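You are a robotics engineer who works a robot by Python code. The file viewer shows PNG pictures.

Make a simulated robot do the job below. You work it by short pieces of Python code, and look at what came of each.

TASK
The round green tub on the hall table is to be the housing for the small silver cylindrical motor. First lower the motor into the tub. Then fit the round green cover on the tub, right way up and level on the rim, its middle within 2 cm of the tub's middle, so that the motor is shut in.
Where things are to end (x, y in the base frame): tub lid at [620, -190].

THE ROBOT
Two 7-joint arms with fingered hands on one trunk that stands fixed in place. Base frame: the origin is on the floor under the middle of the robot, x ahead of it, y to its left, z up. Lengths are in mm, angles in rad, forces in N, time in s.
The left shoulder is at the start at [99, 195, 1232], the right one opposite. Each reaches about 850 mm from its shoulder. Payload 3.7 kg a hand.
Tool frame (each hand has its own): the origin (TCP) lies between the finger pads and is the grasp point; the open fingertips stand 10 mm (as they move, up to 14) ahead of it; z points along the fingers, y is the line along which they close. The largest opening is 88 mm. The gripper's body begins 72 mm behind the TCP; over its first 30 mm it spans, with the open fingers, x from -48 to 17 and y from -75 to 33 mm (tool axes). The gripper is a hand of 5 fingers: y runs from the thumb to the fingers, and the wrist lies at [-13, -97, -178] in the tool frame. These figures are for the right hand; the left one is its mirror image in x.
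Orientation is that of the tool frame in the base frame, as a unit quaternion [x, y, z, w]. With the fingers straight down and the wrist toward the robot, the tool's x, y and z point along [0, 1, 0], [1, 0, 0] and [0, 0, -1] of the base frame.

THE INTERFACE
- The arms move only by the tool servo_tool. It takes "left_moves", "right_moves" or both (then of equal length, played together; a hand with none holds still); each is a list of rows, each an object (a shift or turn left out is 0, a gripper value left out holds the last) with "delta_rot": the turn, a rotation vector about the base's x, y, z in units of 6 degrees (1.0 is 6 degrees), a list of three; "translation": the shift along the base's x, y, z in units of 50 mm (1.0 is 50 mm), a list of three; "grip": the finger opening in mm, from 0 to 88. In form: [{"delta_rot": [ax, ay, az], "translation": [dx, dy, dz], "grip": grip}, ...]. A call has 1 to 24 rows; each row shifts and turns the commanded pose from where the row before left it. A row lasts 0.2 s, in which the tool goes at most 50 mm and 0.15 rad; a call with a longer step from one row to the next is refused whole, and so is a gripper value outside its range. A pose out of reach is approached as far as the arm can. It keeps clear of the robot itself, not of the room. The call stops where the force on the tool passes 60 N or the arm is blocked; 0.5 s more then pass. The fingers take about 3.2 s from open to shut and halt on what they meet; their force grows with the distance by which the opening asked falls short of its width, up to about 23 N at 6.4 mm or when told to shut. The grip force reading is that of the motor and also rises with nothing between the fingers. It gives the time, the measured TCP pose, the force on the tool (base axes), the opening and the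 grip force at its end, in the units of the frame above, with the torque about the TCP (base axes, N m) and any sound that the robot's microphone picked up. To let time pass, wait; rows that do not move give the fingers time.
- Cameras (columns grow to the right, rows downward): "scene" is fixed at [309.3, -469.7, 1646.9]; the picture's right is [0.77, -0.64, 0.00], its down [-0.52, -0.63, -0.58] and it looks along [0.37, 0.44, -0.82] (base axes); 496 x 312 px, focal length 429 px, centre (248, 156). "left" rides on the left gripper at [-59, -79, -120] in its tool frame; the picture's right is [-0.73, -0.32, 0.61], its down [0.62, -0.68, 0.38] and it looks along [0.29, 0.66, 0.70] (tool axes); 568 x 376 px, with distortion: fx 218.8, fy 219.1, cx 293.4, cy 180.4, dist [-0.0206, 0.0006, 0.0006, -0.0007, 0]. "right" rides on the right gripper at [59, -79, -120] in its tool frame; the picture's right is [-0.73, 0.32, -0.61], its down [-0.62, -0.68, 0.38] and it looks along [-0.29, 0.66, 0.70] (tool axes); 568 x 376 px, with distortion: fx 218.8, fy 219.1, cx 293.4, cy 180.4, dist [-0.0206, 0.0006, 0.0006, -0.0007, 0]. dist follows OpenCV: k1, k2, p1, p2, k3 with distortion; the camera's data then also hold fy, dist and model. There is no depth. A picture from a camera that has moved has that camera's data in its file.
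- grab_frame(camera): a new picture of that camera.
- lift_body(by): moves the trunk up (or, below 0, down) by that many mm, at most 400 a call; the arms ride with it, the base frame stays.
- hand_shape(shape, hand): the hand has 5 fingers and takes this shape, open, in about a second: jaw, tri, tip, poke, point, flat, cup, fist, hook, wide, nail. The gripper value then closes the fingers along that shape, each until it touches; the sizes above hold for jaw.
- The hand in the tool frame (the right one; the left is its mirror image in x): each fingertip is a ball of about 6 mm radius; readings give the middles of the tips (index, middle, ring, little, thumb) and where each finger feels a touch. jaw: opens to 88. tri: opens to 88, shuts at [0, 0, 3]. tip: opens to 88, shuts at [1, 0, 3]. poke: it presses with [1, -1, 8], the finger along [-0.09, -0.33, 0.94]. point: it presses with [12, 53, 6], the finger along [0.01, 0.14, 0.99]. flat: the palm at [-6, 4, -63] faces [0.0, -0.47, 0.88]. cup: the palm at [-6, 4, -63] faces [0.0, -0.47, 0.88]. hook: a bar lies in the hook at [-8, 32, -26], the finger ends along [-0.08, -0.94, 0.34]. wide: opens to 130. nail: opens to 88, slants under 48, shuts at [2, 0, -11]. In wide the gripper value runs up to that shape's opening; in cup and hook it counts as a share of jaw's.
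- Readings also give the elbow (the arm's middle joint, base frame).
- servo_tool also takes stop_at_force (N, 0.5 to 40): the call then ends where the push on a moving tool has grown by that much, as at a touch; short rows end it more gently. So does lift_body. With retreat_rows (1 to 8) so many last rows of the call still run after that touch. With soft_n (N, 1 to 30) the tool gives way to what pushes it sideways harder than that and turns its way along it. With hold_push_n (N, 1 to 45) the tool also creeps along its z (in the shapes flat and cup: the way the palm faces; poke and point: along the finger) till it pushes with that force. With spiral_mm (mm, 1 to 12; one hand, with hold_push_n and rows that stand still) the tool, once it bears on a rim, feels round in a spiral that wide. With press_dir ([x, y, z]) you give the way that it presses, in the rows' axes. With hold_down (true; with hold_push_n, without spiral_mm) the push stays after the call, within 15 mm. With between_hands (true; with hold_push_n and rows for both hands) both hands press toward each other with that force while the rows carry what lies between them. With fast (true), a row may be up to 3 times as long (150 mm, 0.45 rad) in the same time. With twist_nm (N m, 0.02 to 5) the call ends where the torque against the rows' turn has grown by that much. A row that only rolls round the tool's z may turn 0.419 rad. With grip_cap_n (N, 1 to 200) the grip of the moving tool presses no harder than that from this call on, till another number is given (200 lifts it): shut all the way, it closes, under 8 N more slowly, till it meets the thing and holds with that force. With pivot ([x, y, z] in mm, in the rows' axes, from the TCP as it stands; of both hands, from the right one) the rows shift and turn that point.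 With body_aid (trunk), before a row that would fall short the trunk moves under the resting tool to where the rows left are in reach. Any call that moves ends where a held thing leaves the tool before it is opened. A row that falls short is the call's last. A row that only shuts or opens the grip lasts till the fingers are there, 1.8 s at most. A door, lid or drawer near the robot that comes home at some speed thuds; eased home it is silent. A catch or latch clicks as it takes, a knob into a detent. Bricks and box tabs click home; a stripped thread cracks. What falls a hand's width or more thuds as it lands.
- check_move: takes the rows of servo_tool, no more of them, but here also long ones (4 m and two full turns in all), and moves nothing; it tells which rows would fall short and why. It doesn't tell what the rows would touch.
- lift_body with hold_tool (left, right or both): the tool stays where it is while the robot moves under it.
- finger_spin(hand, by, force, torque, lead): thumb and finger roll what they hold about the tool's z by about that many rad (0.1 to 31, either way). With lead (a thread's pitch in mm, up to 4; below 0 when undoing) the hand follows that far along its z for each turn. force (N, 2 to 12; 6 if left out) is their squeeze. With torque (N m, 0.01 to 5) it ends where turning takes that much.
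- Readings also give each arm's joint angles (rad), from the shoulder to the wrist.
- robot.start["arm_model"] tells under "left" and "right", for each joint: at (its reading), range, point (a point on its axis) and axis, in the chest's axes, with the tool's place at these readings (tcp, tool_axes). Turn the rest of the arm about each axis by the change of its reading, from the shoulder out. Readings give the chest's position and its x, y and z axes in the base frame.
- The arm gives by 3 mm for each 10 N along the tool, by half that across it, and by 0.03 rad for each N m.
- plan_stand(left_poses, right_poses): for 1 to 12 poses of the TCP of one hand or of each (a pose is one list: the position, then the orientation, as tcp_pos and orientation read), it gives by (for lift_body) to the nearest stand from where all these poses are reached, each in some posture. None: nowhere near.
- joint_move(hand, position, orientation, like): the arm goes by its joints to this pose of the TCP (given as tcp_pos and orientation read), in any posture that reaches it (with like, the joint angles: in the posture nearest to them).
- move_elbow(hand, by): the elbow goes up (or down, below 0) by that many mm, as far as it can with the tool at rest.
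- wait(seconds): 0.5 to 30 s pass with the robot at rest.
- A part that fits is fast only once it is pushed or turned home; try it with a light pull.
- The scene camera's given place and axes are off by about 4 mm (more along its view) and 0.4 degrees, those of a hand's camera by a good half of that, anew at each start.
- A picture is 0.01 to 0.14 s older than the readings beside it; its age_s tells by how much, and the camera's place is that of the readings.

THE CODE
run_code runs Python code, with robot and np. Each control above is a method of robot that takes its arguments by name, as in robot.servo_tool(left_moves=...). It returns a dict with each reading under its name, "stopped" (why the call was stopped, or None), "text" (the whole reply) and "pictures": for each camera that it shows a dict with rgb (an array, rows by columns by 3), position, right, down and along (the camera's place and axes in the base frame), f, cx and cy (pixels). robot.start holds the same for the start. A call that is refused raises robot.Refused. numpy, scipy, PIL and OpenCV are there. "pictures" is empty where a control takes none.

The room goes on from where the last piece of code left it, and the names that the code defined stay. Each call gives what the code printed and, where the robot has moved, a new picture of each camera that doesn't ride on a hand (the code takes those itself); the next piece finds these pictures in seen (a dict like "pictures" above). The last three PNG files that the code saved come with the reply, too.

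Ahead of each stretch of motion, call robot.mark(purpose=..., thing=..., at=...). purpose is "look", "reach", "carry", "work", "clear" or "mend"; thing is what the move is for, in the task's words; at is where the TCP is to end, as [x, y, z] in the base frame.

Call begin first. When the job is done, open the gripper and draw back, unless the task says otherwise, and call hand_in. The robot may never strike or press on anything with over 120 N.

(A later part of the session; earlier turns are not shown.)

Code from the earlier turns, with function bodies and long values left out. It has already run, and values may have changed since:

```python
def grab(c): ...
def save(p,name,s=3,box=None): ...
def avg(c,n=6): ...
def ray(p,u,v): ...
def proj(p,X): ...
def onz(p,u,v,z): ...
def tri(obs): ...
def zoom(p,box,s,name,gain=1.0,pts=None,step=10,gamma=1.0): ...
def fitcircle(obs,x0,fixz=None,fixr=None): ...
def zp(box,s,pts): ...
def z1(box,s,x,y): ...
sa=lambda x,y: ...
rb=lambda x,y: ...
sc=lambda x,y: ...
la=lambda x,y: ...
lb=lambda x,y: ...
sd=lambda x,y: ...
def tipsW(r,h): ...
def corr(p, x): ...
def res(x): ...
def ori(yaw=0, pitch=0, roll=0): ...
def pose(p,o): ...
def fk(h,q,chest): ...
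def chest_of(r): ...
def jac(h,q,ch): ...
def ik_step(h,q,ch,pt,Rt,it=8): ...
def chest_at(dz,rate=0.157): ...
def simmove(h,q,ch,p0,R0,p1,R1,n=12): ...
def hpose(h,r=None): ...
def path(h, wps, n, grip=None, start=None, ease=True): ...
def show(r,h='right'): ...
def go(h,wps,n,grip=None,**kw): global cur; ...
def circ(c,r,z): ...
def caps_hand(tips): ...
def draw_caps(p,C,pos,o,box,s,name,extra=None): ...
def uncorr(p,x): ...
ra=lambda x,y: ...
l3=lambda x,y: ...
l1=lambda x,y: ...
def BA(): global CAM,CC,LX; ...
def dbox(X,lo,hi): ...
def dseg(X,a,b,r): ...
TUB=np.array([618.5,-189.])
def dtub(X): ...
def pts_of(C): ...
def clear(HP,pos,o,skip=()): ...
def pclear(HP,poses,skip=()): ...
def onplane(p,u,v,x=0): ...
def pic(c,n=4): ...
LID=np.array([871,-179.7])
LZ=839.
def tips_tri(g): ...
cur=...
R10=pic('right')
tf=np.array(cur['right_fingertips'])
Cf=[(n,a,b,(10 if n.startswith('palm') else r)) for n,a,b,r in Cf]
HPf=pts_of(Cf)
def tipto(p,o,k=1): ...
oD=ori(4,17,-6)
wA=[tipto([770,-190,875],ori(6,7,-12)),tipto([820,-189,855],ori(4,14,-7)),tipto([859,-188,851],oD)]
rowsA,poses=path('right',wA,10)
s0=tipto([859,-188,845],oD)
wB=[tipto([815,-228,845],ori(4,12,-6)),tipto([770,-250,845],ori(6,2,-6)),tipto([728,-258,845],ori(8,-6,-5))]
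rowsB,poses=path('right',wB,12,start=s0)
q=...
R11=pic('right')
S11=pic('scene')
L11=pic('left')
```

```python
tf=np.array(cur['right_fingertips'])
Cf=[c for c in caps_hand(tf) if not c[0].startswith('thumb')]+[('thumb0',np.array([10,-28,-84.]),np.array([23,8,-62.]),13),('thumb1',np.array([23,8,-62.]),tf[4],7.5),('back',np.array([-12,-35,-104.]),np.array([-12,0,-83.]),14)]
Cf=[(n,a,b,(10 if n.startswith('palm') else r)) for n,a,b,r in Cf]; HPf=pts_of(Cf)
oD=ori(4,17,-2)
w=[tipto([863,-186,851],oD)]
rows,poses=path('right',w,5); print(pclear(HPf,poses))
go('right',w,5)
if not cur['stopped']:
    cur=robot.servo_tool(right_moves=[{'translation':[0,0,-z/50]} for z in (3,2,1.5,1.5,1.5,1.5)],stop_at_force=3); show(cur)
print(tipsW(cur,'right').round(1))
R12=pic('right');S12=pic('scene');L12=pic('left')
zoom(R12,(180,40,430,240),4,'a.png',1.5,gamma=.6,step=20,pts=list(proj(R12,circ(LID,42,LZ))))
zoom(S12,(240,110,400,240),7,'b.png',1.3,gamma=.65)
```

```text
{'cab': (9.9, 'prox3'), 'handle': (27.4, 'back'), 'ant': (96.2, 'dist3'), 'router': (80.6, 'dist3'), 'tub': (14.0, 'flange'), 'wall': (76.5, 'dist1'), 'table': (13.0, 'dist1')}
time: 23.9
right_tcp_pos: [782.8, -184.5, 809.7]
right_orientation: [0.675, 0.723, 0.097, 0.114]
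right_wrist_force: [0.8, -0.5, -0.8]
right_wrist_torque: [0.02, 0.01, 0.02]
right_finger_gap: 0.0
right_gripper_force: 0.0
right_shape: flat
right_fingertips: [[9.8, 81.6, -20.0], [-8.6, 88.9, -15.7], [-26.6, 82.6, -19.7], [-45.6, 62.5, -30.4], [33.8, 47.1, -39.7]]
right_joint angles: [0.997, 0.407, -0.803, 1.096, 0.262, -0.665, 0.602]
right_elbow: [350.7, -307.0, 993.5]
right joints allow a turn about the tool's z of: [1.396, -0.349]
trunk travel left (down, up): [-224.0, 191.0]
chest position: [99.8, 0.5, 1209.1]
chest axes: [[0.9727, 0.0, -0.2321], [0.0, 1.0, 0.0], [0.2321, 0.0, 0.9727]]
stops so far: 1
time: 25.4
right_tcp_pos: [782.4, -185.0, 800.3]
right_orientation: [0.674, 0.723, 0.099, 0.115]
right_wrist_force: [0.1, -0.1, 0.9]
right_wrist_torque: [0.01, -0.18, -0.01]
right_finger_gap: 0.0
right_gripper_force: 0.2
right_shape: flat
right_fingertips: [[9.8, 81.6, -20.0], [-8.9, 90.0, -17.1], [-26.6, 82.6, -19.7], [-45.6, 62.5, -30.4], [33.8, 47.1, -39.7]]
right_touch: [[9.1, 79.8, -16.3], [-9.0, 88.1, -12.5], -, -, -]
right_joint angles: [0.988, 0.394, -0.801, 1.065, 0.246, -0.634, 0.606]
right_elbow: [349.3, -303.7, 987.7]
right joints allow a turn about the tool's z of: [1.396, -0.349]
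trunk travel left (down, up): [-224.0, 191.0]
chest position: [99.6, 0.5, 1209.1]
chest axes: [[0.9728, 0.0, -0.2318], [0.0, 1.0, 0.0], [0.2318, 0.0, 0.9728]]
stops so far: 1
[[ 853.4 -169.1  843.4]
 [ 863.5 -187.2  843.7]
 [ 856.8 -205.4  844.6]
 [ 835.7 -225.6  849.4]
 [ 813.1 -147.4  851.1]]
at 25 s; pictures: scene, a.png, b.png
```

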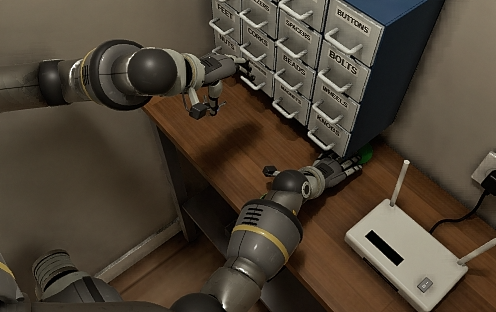

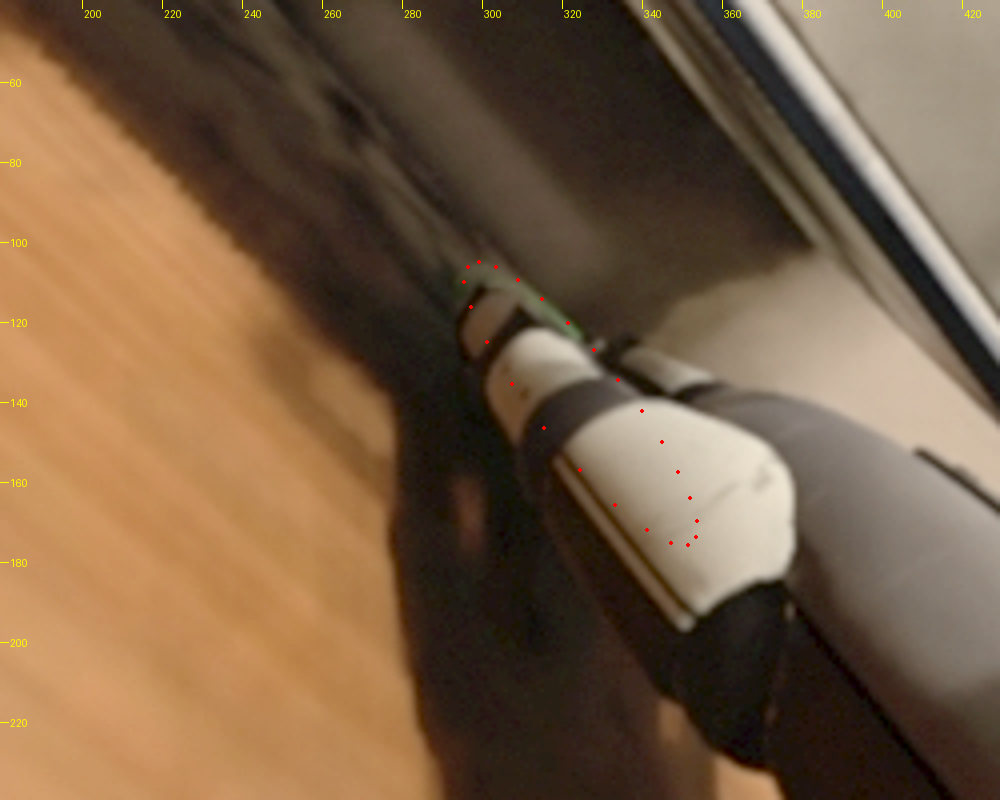

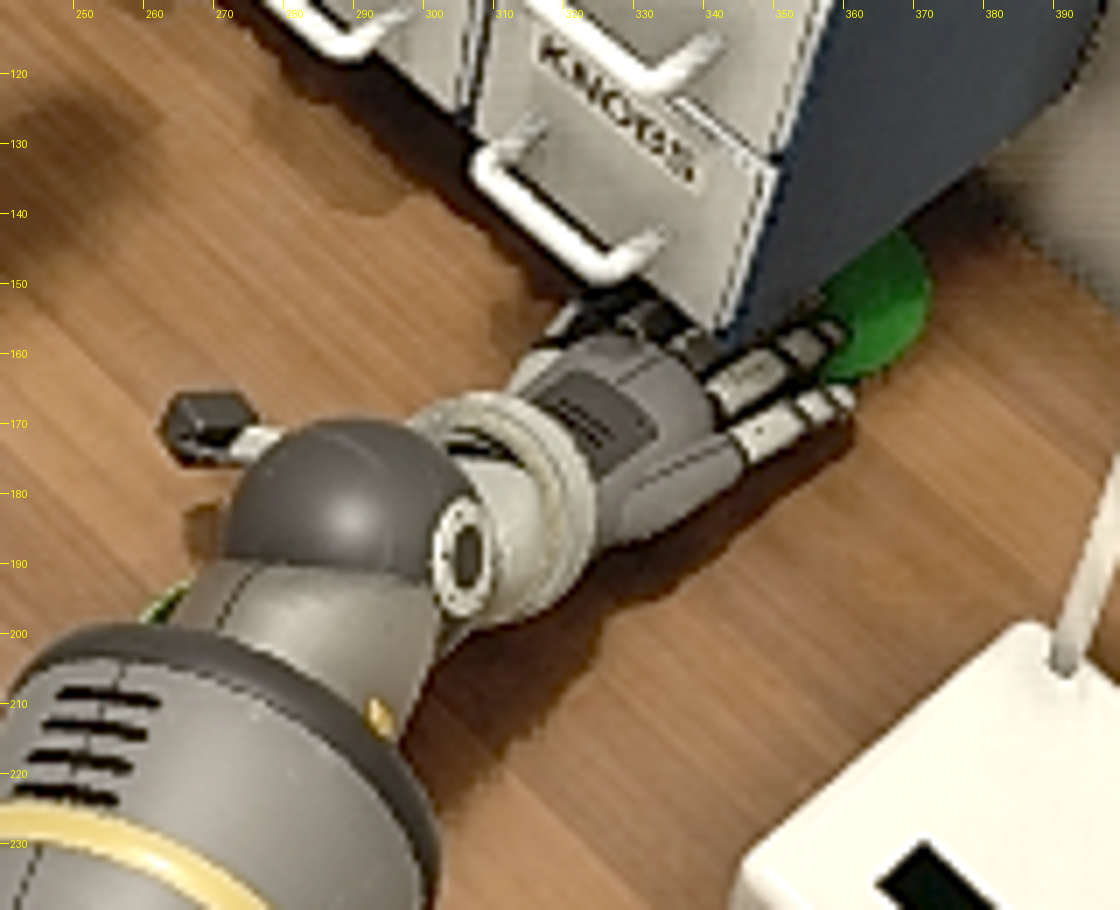

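```python
tf=np.array(cur['right_fingertips']); tz=tipsW(cur,'right')[1,2]
w=[tipto([818,-224,tz],ori(4,9,-1))]
rows,poses=path('right',w,7); print(pclear(HPf,poses))
robot.mark(purpose='work',thing='round green cover',at=[float(v) for v in tipto([730,-254,844],ori(8,-5,-1))[0].round()])
cur=robot.servo_tool(right_moves=[{}]+rows,hold_push_n=4,press_dir=[0,0,-1]); show(cur)
print(tipsW(cur,'right').round(1))
R13=pic('right');S13=pic('scene');L13=pic('left')
zoom(S13,(240,110,400,240),7,'b.png',1.3,gamma=.65,pts=list(proj(S13,circ(LID+[-45,-37],42,LZ))))
zoom(L13,(400,70,568,280),5,'c.png',1.3,gamma=.65,pts=list(proj(L13,circ(LID+[-45,-37],42,LZ))))
```

```text
{'cab': (21.4, 'palm1'), 'handle': (37.1, 'back'), 'ant': (62.6, 'dist3'), 'router': (44.0, 'dist3'), 'tub': (9.0, 'flange'), 'wall': (80.3, 'dist1'), 'table': (4.1, 'dist1')}
time: 27.6
right_tcp_pos: [732.9, -219.8, 808.4]
right_orientation: [0.677, 0.731, 0.056, 0.065]
right_wrist_force: [1.5, 0.7, 6.4]
right_wrist_torque: [-0.01, -0.52, 0.09]
right_finger_gap: 0.0
right_gripper_force: 0.0
right_shape: flat
right_fingertips: [[9.8, 81.6, -20.0], [-8.6, 91.5, -18.3], [-28.1, 81.7, -21.4], [-45.6, 62.5, -30.4], [33.8, 47.1, -39.7]]
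right_touch: [[9.5, 80.4, -17.1], [-8.3, 90.5, -14.9], [-27.6, 81.8, -15.4], -, -]
right_joint angles: [0.932, 0.564, -0.796, 1.302, 0.443, -0.815, 0.536]
right_elbow: [321.6, -355.5, 994.3]
right joints allow a turn about the tool's z of: [1.92, -1.396]
trunk travel left (down, up): [-224.0, 191.0]
chest position: [99.2, 0.8, 1209.2]
chest axes: [[0.9728, -0.0001, -0.2315], [0.0, 1.0, -0.0003], [0.2315, 0.0003, 0.9728]]
stops so far: 1
[[ 808.9 -203.6  841.8]
 [ 820.3 -221.2  842.1]
 [ 811.6 -241.4  843.9]
 [ 792.5 -260.3  849.8]
 [ 769.9 -182.2  854.9]]
at 28 s; pictures: scene, b.png, c.png
```

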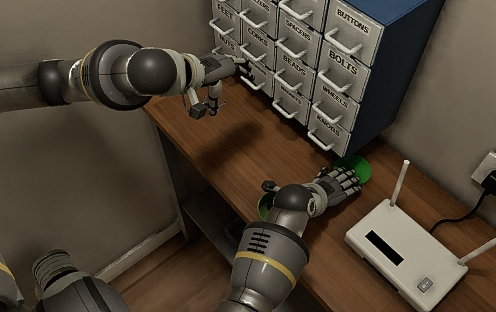

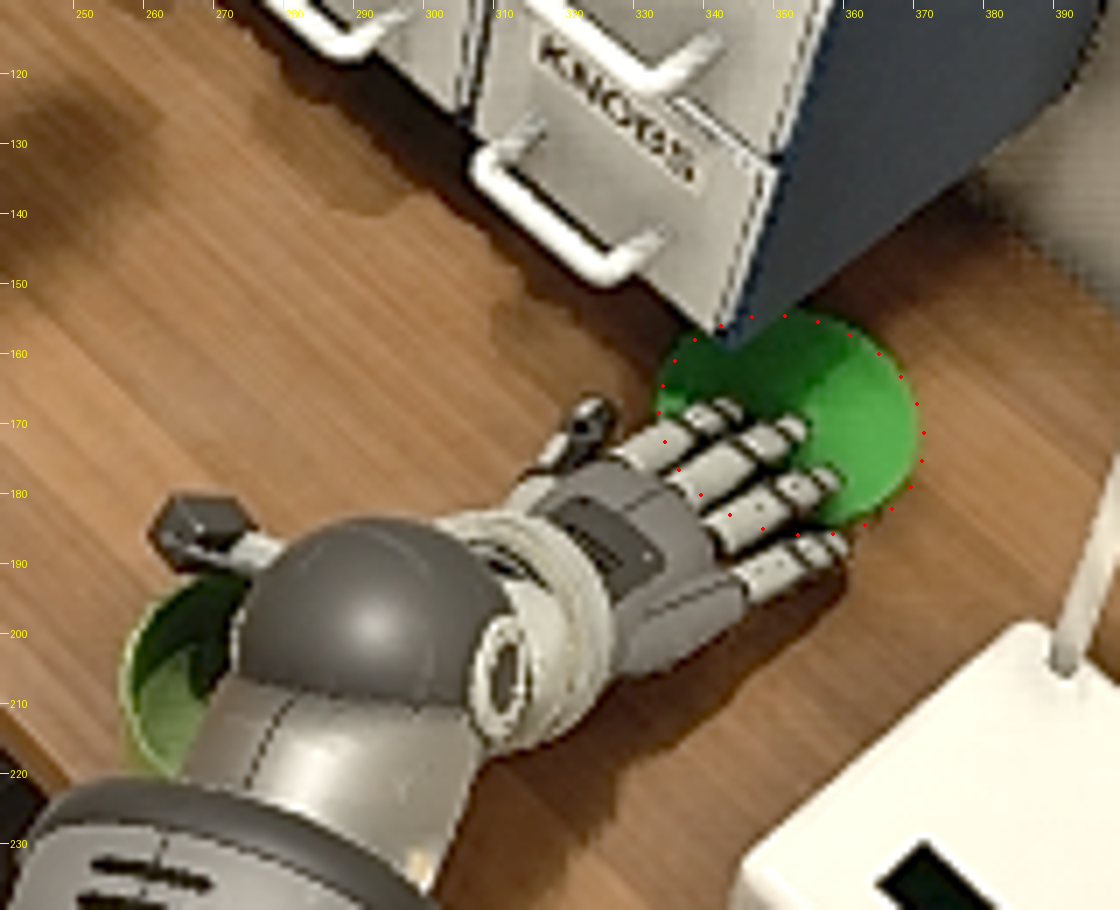

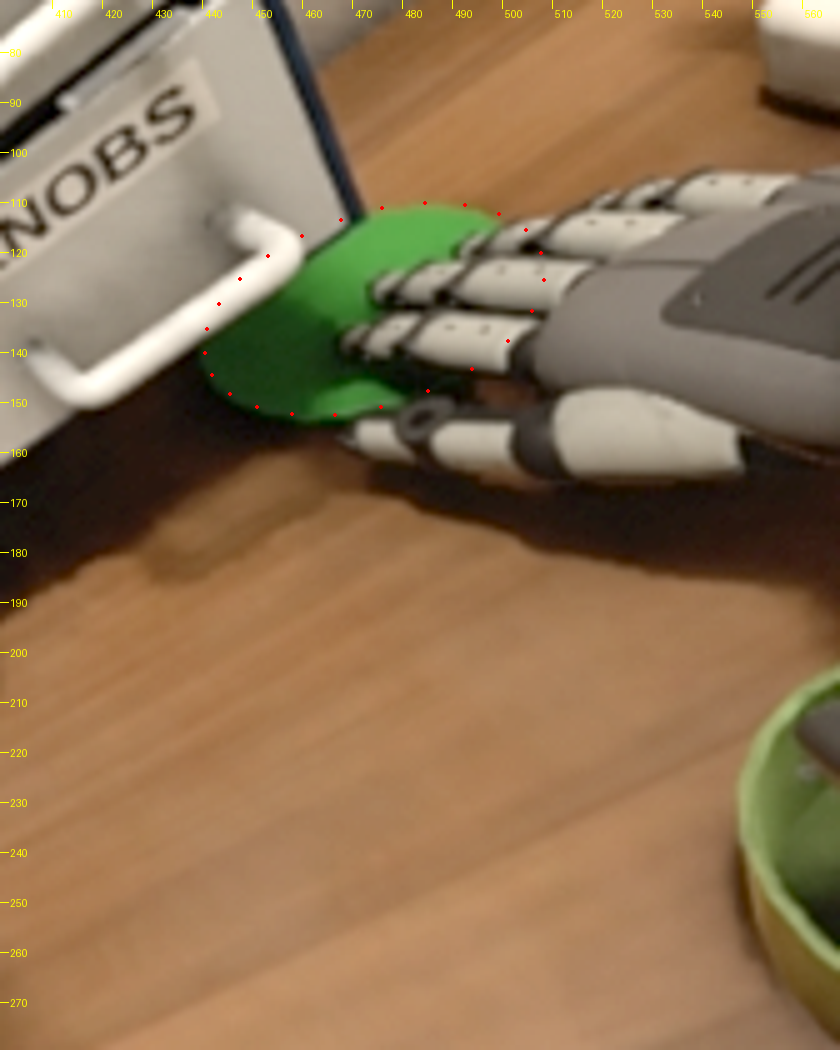

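```python
tf=np.array(cur['right_fingertips']); tz=tipsW(cur,'right')[1,2]
w=[tipto([775,-246,tz+.6],ori(5,0,-1)),tipto([722,-256,tz+1],ori(6,-8,-1))]
rows,poses=path('right',w,10); print(pclear(HPf,poses))
cur=robot.servo_tool(right_moves=rows,hold_push_n=4,press_dir=[0,0,-1]); show(cur)
print(tipsW(cur,'right').round(1))
R14=pic('right');S14=pic('scene');L14=pic('left')
zoom(S14,(240,130,400,260),7,'b.png',1.3,gamma=.65,pts=list(proj(S14,circ([729,-249],42,LZ)))+list(proj(S14,circ(TUB,39.5,870.3))))
zoom(R14,(0,0,568,376),2,'c.png',1.3,gamma=.65,step=20)
```

```text
{'cab': (26.1, 'prox0'), 'handle': (53.9, 'palm0'), 'ant': (58.0, 'dist3'), 'router': (11.2, 'dist3'), 'tub': (12.0, 'thumb1'), 'wall': (125.3, 'dist1'), 'table': (1.3, 'dist1')}
time: 30.0
right_tcp_pos: [629.6, -258.1, 835.3]
right_orientation: [0.671, 0.738, -0.053, -0.034]
right_wrist_force: [2.9, -0.5, 9.6]
right_wrist_torque: [0.05, -0.84, -0.01]
right_finger_gap: 0.0
right_gripper_force: 0.0
right_shape: flat
right_fingertips: [[9.8, 81.6, -20.0], [-9.4, 90.5, -17.6], [-27.7, 82.4, -19.9], [-45.6, 62.5, -30.4], [33.8, 47.1, -39.7]]
right_touch: [-, [-10.0, 91.3, -14.5], -, -, -]
right_joint angles: [0.876, 0.798, -0.77, 1.642, 0.716, -1.192, 0.506]
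right_elbow: [283.4, -419.9, 1020.0]
right joints allow a turn about the tool's z of: [2.618, -1.92]
trunk travel left (down, up): [-224.0, 191.0]
chest position: [99.2, 0.9, 1209.2]
chest axes: [[0.9728, -0.0001, -0.2315], [0.0, 1.0, -0.0003], [0.2315, 0.0003, 0.9728]]
stops so far: 1
[[ 711.7 -240.1  844.8]
 [ 722.  -258.5  841.7]
 [ 716.1 -277.4  845.4]
 [ 699.4 -296.7  858.7]
 [ 677.7 -218.8  868.1]]
at 30 s; pictures: scene, b.png, c.png
```

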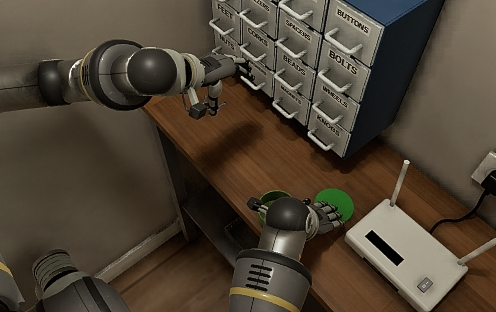

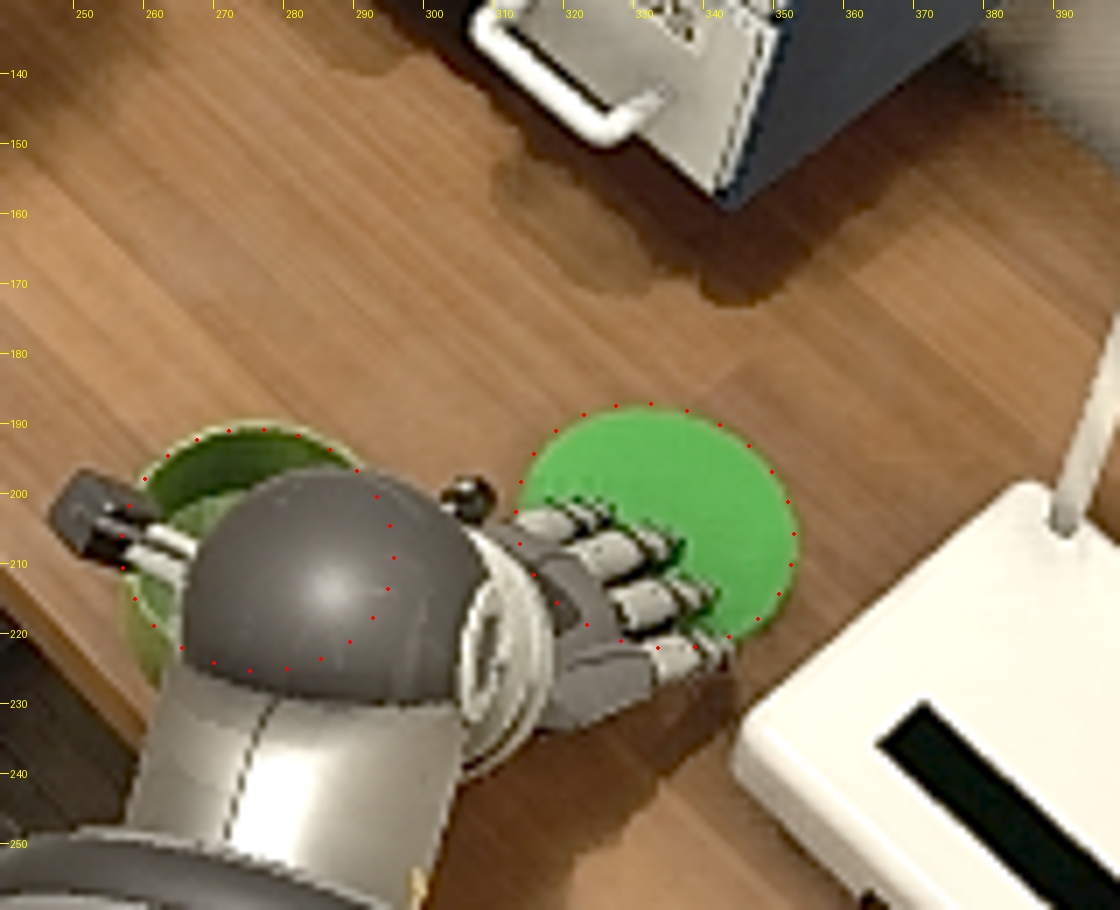

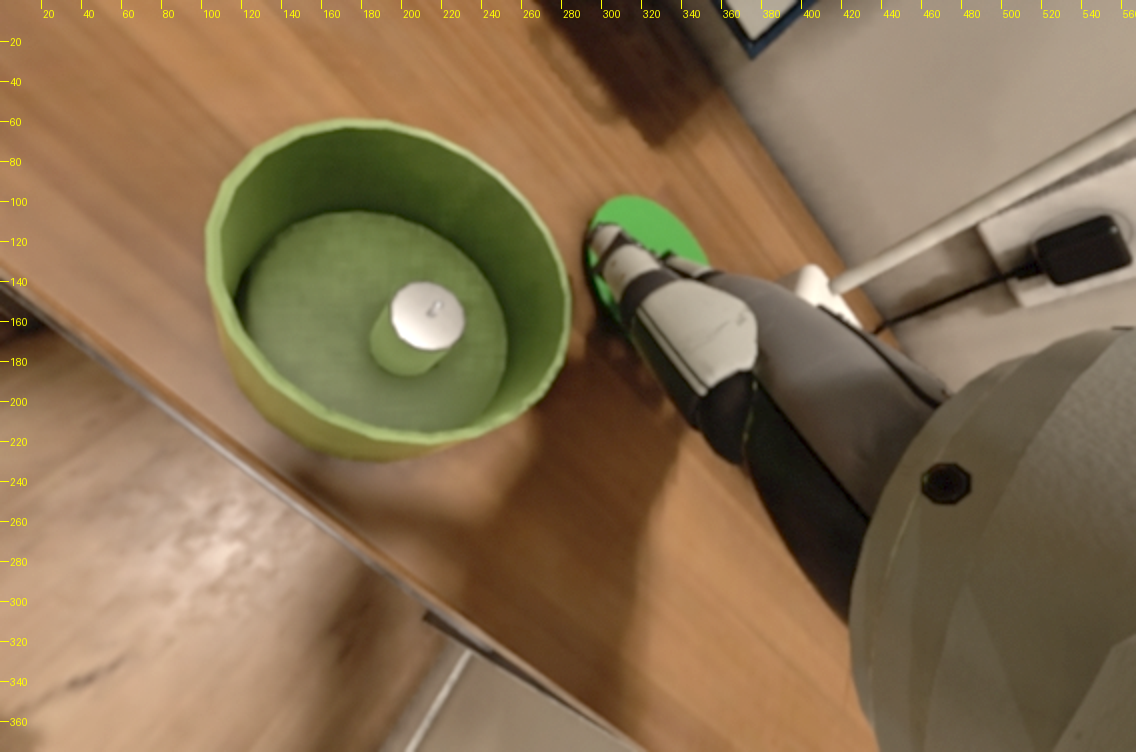

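```python
p,o=hpose('right')
w=[(p+[0,0,14],o),([668,-254,866],ori(3,-4,0)),([724,-248,868],ori(0,0,0))]
rows,poses=path('right',w,8); print(pclear(HPf,poses)); print(np.array([p+o.apply(tf[1]) for p,o in poses]).round())
robot.mark(purpose='reach',thing='round green cover',at=[729,-248,841])
go('right',w,8)
if not cur['stopped']:
    cur=robot.hand_shape(shape='wide',hand='right'); show(cur)
R15=pic('right',8);S15=pic('scene');L15=pic('left',8)
zoom(R15,(170,130,400,360),4,'a.png',1.3,gamma=.6,pts=list(proj(R15,circ([729,-249],42,LZ))))
zoom(S15,(240,130,400,260),7,'b.png',1.3,gamma=.65,pts=list(proj(S15,circ([729,-249],42,LZ))))
zoom(L15,(440,40,568,240),5,'c.png',1.3,gamma=.6)
```

```text
{'cab': (11.3, 'thumb1'), 'handle': (32.3, 'thumb1'), 'ant': (30.3, 'dist3'), 'router': (9.8, 'dist3'), 'tub': (17.5, 'thumb1'), 'wall': (126.6, 'dist1'), 'table': (11.1, 'dist1')}
[[ 723. -258.  851.]
 [ 725. -258.  861.]
 [ 740. -258.  871.]
 [ 761. -258.  878.]
 [ 779. -258.  881.]
 [ 795. -257.  884.]
 [ 808. -257.  885.]
 [ 816. -257.  886.]]
time: 32.2
right_tcp_pos: [721.1, -247.6, 862.7]
right_orientation: [0.706, 0.708, -0.011, -0.014]
right_wrist_force: [-0.1, 0.2, 0.4]
right_wrist_torque: [0.0, -0.03, -0.02]
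right_finger_gap: 0.0
right_gripper_force: 0.0
right_shape: flat
right_fingertips: [[9.8, 81.6, -20.0], [-9.2, 86.7, -14.3], [-27.7, 82.4, -19.9], [-45.6, 62.5, -30.4], [33.8, 47.1, -39.7]]
right_joint angles: [1.049, 0.611, -0.756, 1.335, 0.653, -1.136, 0.469]
right_elbow: [340.8, -367.6, 1026.7]
right joints allow a turn about the tool's z of: [1.745, -1.222]
trunk travel left (down, up): [-224.0, 191.0]
chest position: [99.9, 0.5, 1209.1]
chest axes: [[0.9727, 0.0, -0.2322], [0.0, 1.0, 0.0], [0.2322, 0.0, 0.9727]]
stops so far: 1
time: 33.1
right_tcp_pos: [720.9, -247.8, 862.6]
right_orientation: [0.705, 0.709, -0.011, -0.014]
right_wrist_force: [-0.4, -0.3, 0.1]
right_wrist_torque: [0.01, 0.0, 0.02]
right_finger_gap: 107.8
right_gripper_force: 0.0
right_shape: wide
right_fingertips: [[4.5, 69.5, -11.4], [-8.8, 71.9, -10.9], [-23.7, 73.1, -15.3], [-40.5, 64.9, -31.8], [10.4, -62.3, -7.4]]
right_joint angles: [1.047, 0.611, -0.756, 1.337, 0.653, -1.134, 0.469]
right_elbow: [340.8, -367.6, 1026.7]
trunk travel left (down, up): [-224.0, 191.0]
chest position: [99.8, 0.5, 1209.1]
chest axes: [[0.9727, 0.0, -0.2322], [0.0, 1.0, 0.0], [0.2322, 0.0, 0.9727]]
stops so far: 1
at 33 s; pictures: scene, a.png, b.png, c.png
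```

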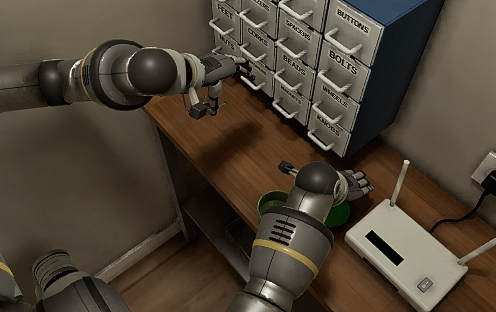

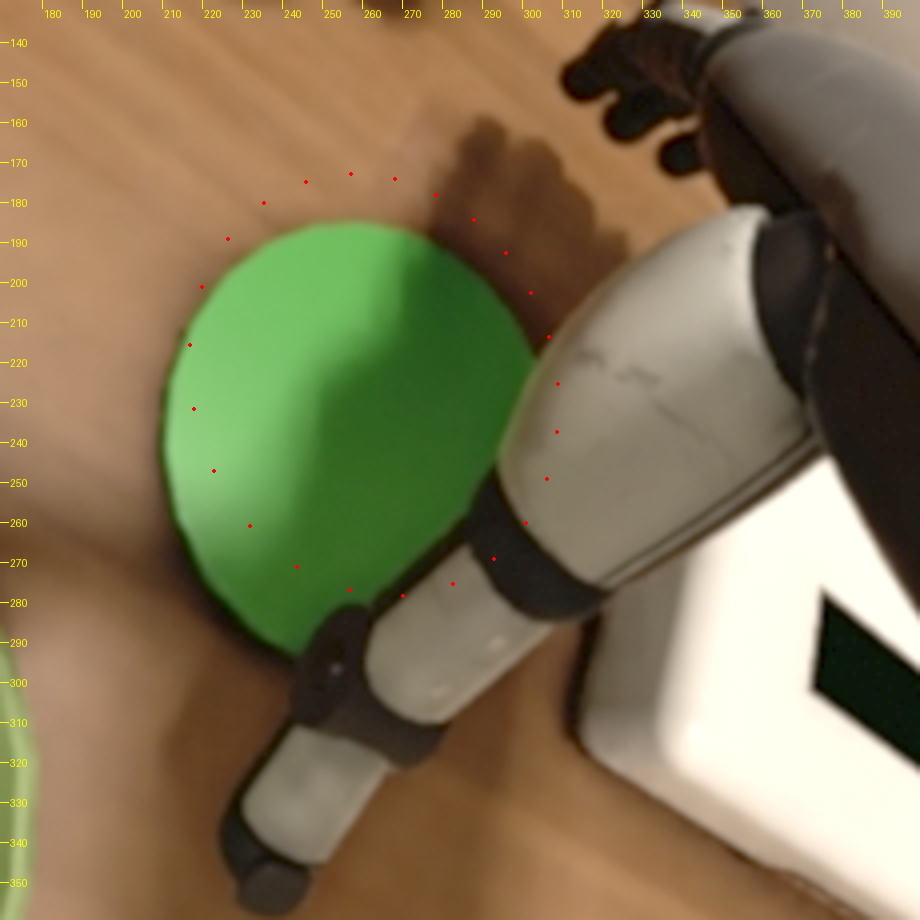

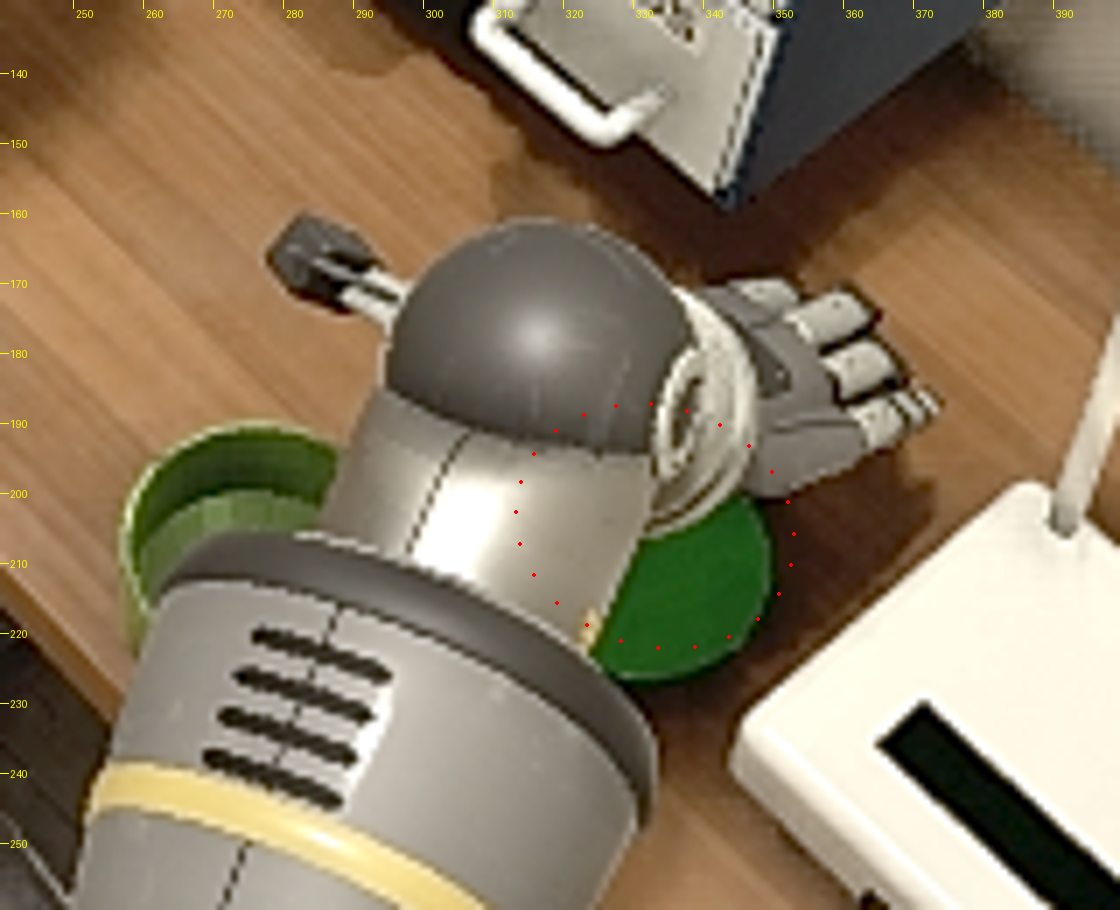

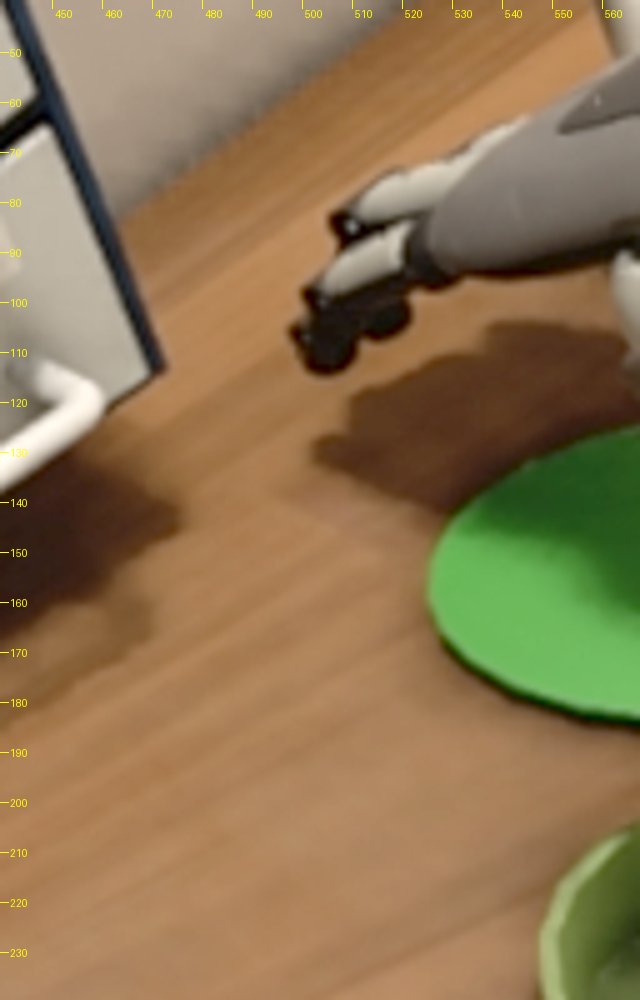

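```python
def green_edge(p,c,z,r0=42):
    a=p['rgb'].astype(np.float32); g=(a[...,1]-a[...,0])/(a[...,1]+a[...,0]+8); out=[]
    from scipy.ndimage import map_coordinates
    for th in np.linspace(0,2*np.pi,48,endpoint=False):
        rr=np.arange(r0-12,r0+12,.25); X=np.stack([c[0]+rr*np.cos(th),c[1]+rr*np.sin(th),0*rr+z],1); uv=proj(p,X)
        if (uv<1).any() or (uv[:,0]>a.shape[1]-2).any() or (uv[:,1]>a.shape[0]-2).any(): continue
        G=map_coordinates(a[...,1]-a[...,0],uv[:,::-1].T,order=1)
        if G[:8].mean()<12: continue
        k=np.argmin(np.gradient(G)); out.append((tuple(uv[k]),rr[k]))
    return out
lr=zp((170,130),4,[(350,221),(430,240),(500,300),(530,350),(270,242),(205,300),(172,375),(166,440),(185,530),(230,605),(290,653)])
ls=zp((240,130),7,[(752,497),(772,560),(750,630),(700,668),(645,682)])
ll=zp((440,40),5,[(630,427),(520,467),(450,525),(428,580),(450,635),(520,685),(620,716)])
print(fitcircle([(R15,lr),(S15,ls),(L15,ll)],[716,-250,839,42])); f=fitcircle([(R15,lr)],[716,-250,839,42],fixz=838.7); print(f)
LID2=f[0][:2]
oG=ori(0,1,2); GL=np.r_[LID2+[0,3],845]
tw=np.array([[5,54,0],[-9,55,1],[-23,55,-2],[-37,52,-19],[0,-54,-1.5]]); HPw=pts_of(caps_hand(tw)); print(GL,clear(HPw,GL-[0,0,6],oG))
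```

```text
(array([ 717.4, -252. ,  838.4,   41.9]), array([ 0.3,  0.8,  0.6,  0.6, -0.2, -0.2, -0.3, -0.4, -0.5, -0.1,  0.5,
        0.2, -0.4, -0.7, -0.4,  0.4, -0.8, -0.5, -0.5, -0.1, -0. ,  0.5,
        1.5]))
(array([ 717.6, -252.5,  838.7,   42.3]), array([-0.1,  0.2, -0.1, -0.2, -0.2,  0.1,  0.2, -0.1, -0.3, -0. ,  0.3]))
[ 717.6 -249.5  845. ] {'cab': (40.0, 'prox0'), 'handle': (57.9, 'palm0'), 'ant': (47.3, 'prox3'), 'router': (18.8, 'dist3'), 'tub': (26.9, 'thumb1'), 'wall': (166.9, 'dist1'), 'table': (0.6, 'thumb1')}
at 33 s; pictures: none, as the robot has not moved
```

```python
LID2=np.array([717.5,-252.3]); GL=np.r_[LID2+[0,3],844]
robot.mark(purpose='reach',thing='round green cover',at=[717.5,-249.3,839])
go('right',[(np.r_[GL[:2],853],oG),(GL,oG)],5,98)
if not cur['stopped']:
    cur=robot.servo_tool(right_moves=[{'translation':[0,0,-z/50]} for z in (2,1.5,1.2,1,1,1,1)],stop_at_force=2.5); show(cur)
print(tipsW(cur,'right').round(1))
R16=pic('right',6);S16=pic('scene');L16=pic('left',6)
zoom(R16,(190,130,400,340),5,'a.png',1.3,gamma=.6,pts=list(proj(R16,circ(LID2,42,838.7))))
zoom(L16,(470,70,568,200),8,'c.png',1.3,gamma=.6)
```

```text
time: 34.8
right_tcp_pos: [717.6, -251.8, 844.7]
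right_orientation: [0.708, 0.706, 0.017, -0.005]
right_wrist_force: [0.0, -0.7, 0.0]
right_wrist_torque: [0.0, -0.02, -0.02]
right_finger_gap: 101.0
right_gripper_force: 2.9
right_shape: wide
right_fingertips: [[5.1, 53.7, -1.3], [-9.0, 55.1, 0.7], [-23.0, 55.1, -2.9], [-36.3, 52.8, -19.1], [-0.7, -56.5, -2.7]]
right_joint angles: [0.983, 0.625, -0.74, 1.356, 0.625, -1.042, 0.497]
right_elbow: [327.7, -371.7, 1013.2]
right joints allow a turn about the tool's z of: [1.745, -1.396]
trunk travel left (down, up): [-224.0, 191.0]
chest position: [99.8, 0.5, 1209.1]
chest axes: [[0.9727, 0.0, -0.2321], [0.0, 1.0, 0.0], [0.2321, 0.0, 0.9727]]
stops so far: 1
time: 36.7
right_tcp_pos: [717.5, -250.8, 836.3]
right_orientation: [0.708, 0.706, 0.018, -0.005]
right_wrist_force: [-1.1, 0.1, 1.3]
right_wrist_torque: [-0.02, -0.12, -0.01]
right_finger_gap: 99.5
right_gripper_force: 0.0
right_shape: wide
right_fingertips: [[5.1, 53.7, -1.3], [-9.0, 55.1, 0.7], [-23.0, 55.1, -2.9], [-36.3, 52.8, -19.1], [0.0, -54.7, -1.3]]
right_touch: [-, [-11.8, 58.0, 7.6], -, -, -]
right_joint angles: [0.976, 0.618, -0.742, 1.335, 0.618, -1.019, 0.492]
right_elbow: [326.6, -369.1, 1011.7]
right joints allow a turn about the tool's z of: [1.745, -1.396]
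trunk travel left (down, up): [-224.0, 191.0]
chest position: [99.6, 0.5, 1209.1]
chest axes: [[0.9728, 0.0, -0.2318], [0.0, 1.0, 0.0], [0.2318, 0.0, 0.9728]]
stops so far: 1
[[ 771.2 -245.9  838.7]
 [ 772.6 -259.9  836.3]
 [ 772.5 -274.1  839.5]
 [ 769.8 -287.9  855.2]
 [ 662.8 -250.7  836.6]]
at 37 s; pictures: scene, a.png, c.png
```

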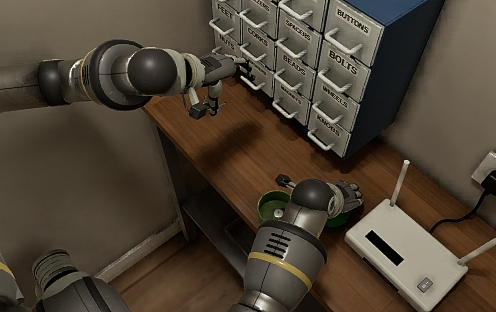

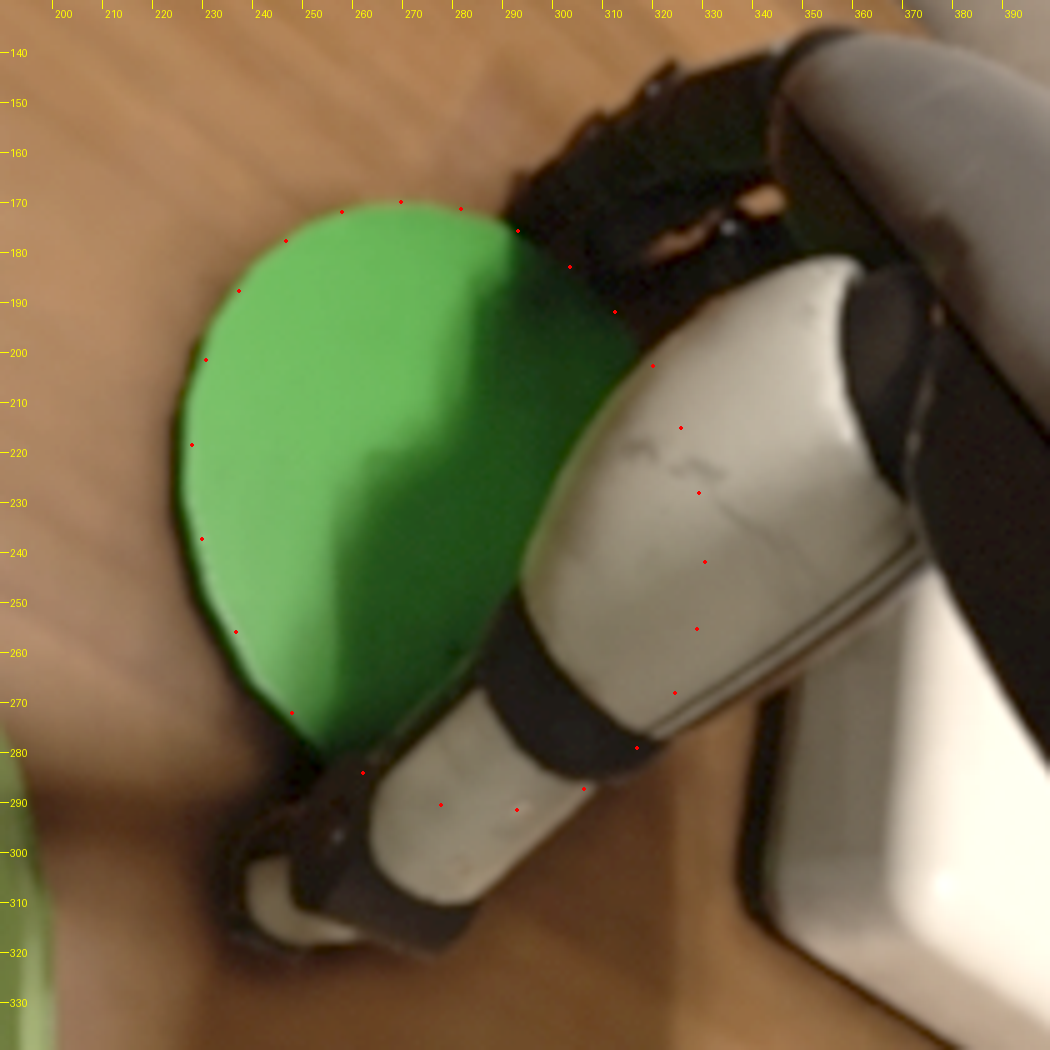

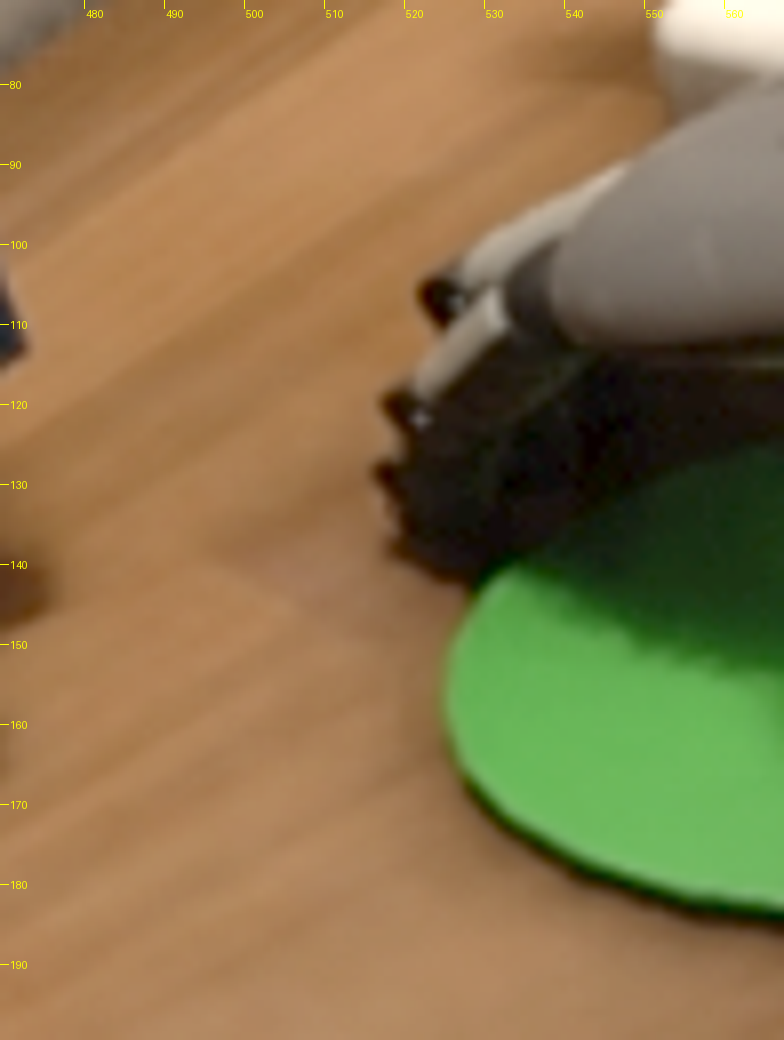

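```python
cur=robot.servo_tool(right_moves=[{'translation':[0,.5/50,1/50],'grip':70},{'translation':[0,.3/50,1.2/50]},{},{},{},{}],grip_cap_n=12); show(cur)
print(tipsW(cur,'right').round(1))
R17=pic('right',6);L17=pic('left',6); r17=cur
zoom(R17,(190,130,400,340),5,'a.png',1.5,gamma=.55,pts=list(proj(R17,circ(LID2,42,838.7))))
zoom(L17,(470,70,568,200),8,'c.png',1.5,gamma=.55)
```

```text
time: 38.2
right_tcp_pos: [718.6, -248.6, 839.2]
right_orientation: [0.707, 0.707, 0.018, -0.005]
right_wrist_force: [1.5, -0.5, 3.4]
right_mean force: [0.22, 0.02, 3.55]
right_wrist_torque: [-0.01, 0.0, 0.03]
right_finger_gap: 81.0
right_gripper_force: 12.1
right_shape: wide
right_fingertips: [[4.7, 45.5, 2.7], [-10.5, 47.2, 3.6], [-23.2, 42.5, 0.5], [-36.5, 40.7, -13.4], [0.2, -45.6, 3.2]]
right_touch: [[4.5, 41.9, 2.1], [-9.8, 44.0, 4.6], [-20.7, 37.8, 0.8], -, [1.0, -41.6, -0.3]]
right_joint angles: [0.979, 0.62, -0.74, 1.344, 0.62, -1.028, 0.494]
right_elbow: [329.2, -371.9, 1010.1]
right joints allow a turn about the tool's z of: [1.745, -1.396]
trunk travel left (down, up): [-224.0, 191.0]
chest position: [99.5, 0.6, 1209.1]
chest axes: [[0.9728, 0.0, -0.2318], [0.0, 1.0, -0.0001], [0.2318, 0.0001, 0.9728]]
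stops so far: 1
[[ 764.1 -243.8  837.5]
 [ 765.9 -259.   836.1]
 [ 761.1 -271.8  838.7]
 [ 759.1 -285.5  852.2]
 [ 673.1 -248.3  835.2]]
at 38 s; pictures: scene, a.png, c.png
```

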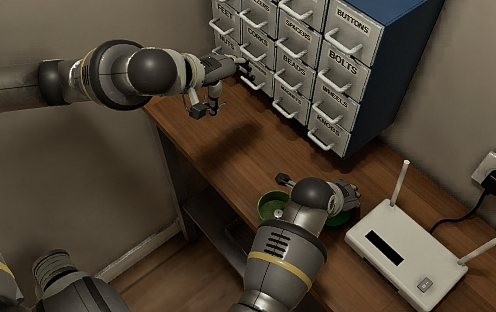

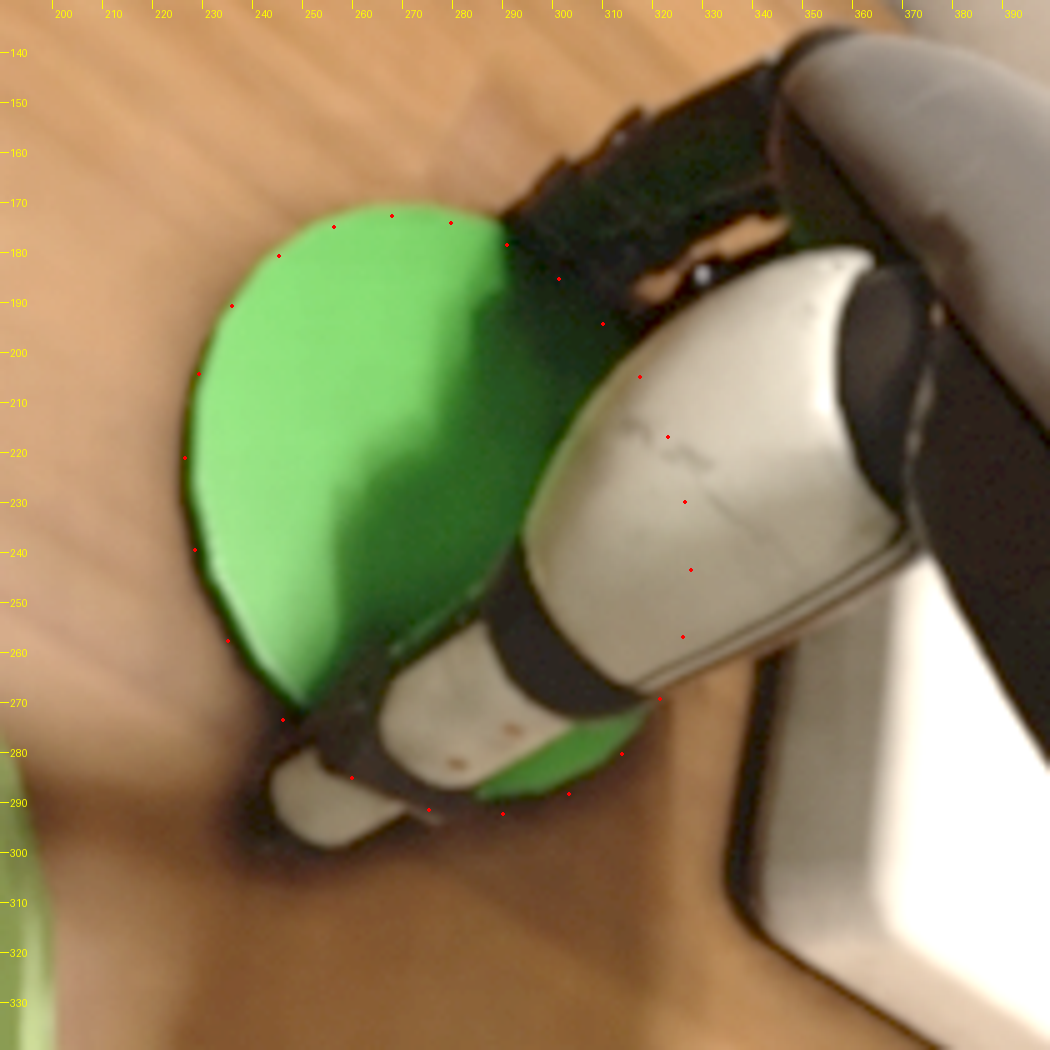

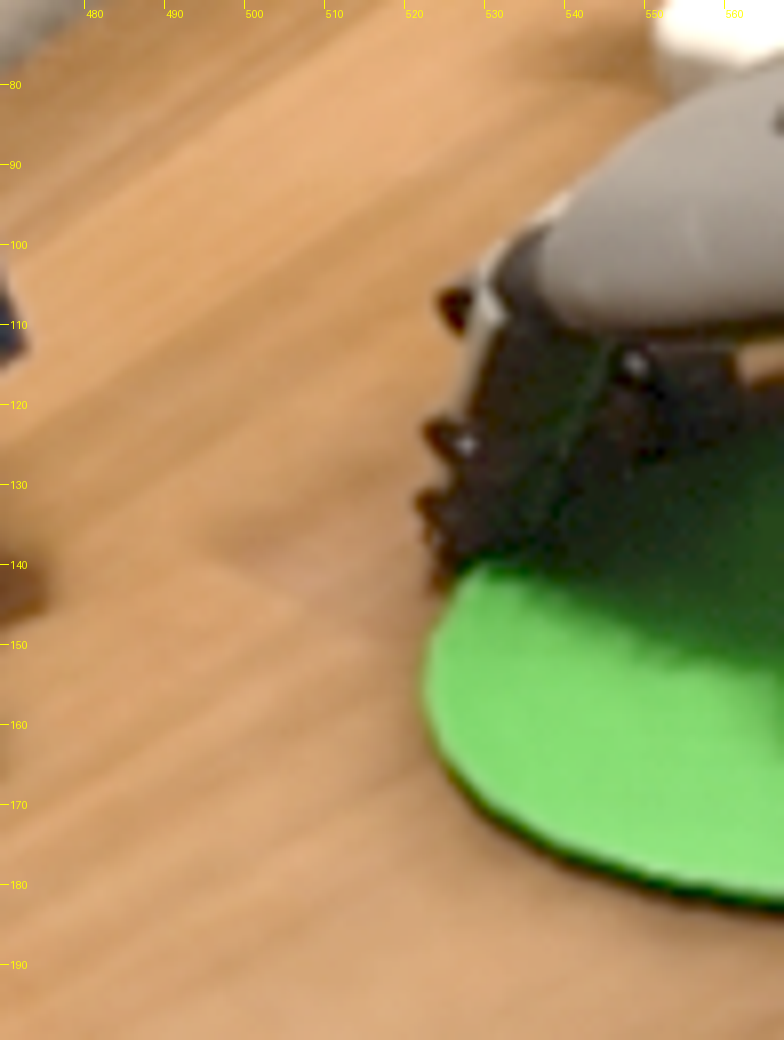

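```python
robot.mark(purpose='carry',thing='round green cover',at=[618,-186,874])
cur=robot.servo_tool(right_moves=[{'translation':[0,0,z/50]} for z in (3,6,8,8)]); show(cur)
R18=pic('right',6);L18=pic('left',6);S18=pic('scene'); r18=cur
dp=hpose('right')[0]-hpose('right',r17)[0]
zoom(R18,(190,130,400,340),5,'a.png',1.4,gamma=.6,pts=list(proj(R18,circ([719.2,-251.6],42,838.7)+dp)))
zoom(L18,(470,50,568,200),7,'c.png',1.4,gamma=.6,pts=list(proj(L18,circ([719.2,-251.6],42,838.7)+dp)))
zoom(S18,(240,150,380,250),8,'b.png',1.3,gamma=.65,pts=list(proj(S18,circ(TUB,39.5,870.3))))
```

```text
time: 39.5
right_tcp_pos: [717.2, -249.3, 863.4]
right_orientation: [0.707, 0.707, 0.019, -0.007]
right_wrist_force: [-0.5, 0.0, -0.2]
right_wrist_torque: [0.02, -0.01, 0.02]
right_finger_gap: 80.9
right_gripper_force: 12.7
right_shape: wide
right_fingertips: [[5.5, 46.1, 4.9], [-10.4, 45.8, 4.1], [-23.2, 41.6, 0.6], [-36.5, 40.7, -13.4], [0.0, -46.2, 3.0]]
right_touch: [[4.3, 41.9, 2.1], [-8.5, 42.1, 4.0], [-21.4, 38.3, 0.7], -, [0.0, -41.0, 1.0]]
right_joint angles: [1.0, 0.635, -0.726, 1.388, 0.635, -1.086, 0.499]
right_elbow: [329.7, -375.6, 1021.6]
right joints allow a turn about the tool's z of: [1.92, -1.396]
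trunk travel left (down, up): [-224.0, 191.0]
chest position: [99.9, 0.5, 1209.1]
chest axes: [[0.9727, 0.0, -0.2322], [0.0, 1.0, 0.0], [0.2322, 0.0, 0.9727]]
stops so far: 1
at 39 s; pictures: scene, a.png, c.png, b.png
```

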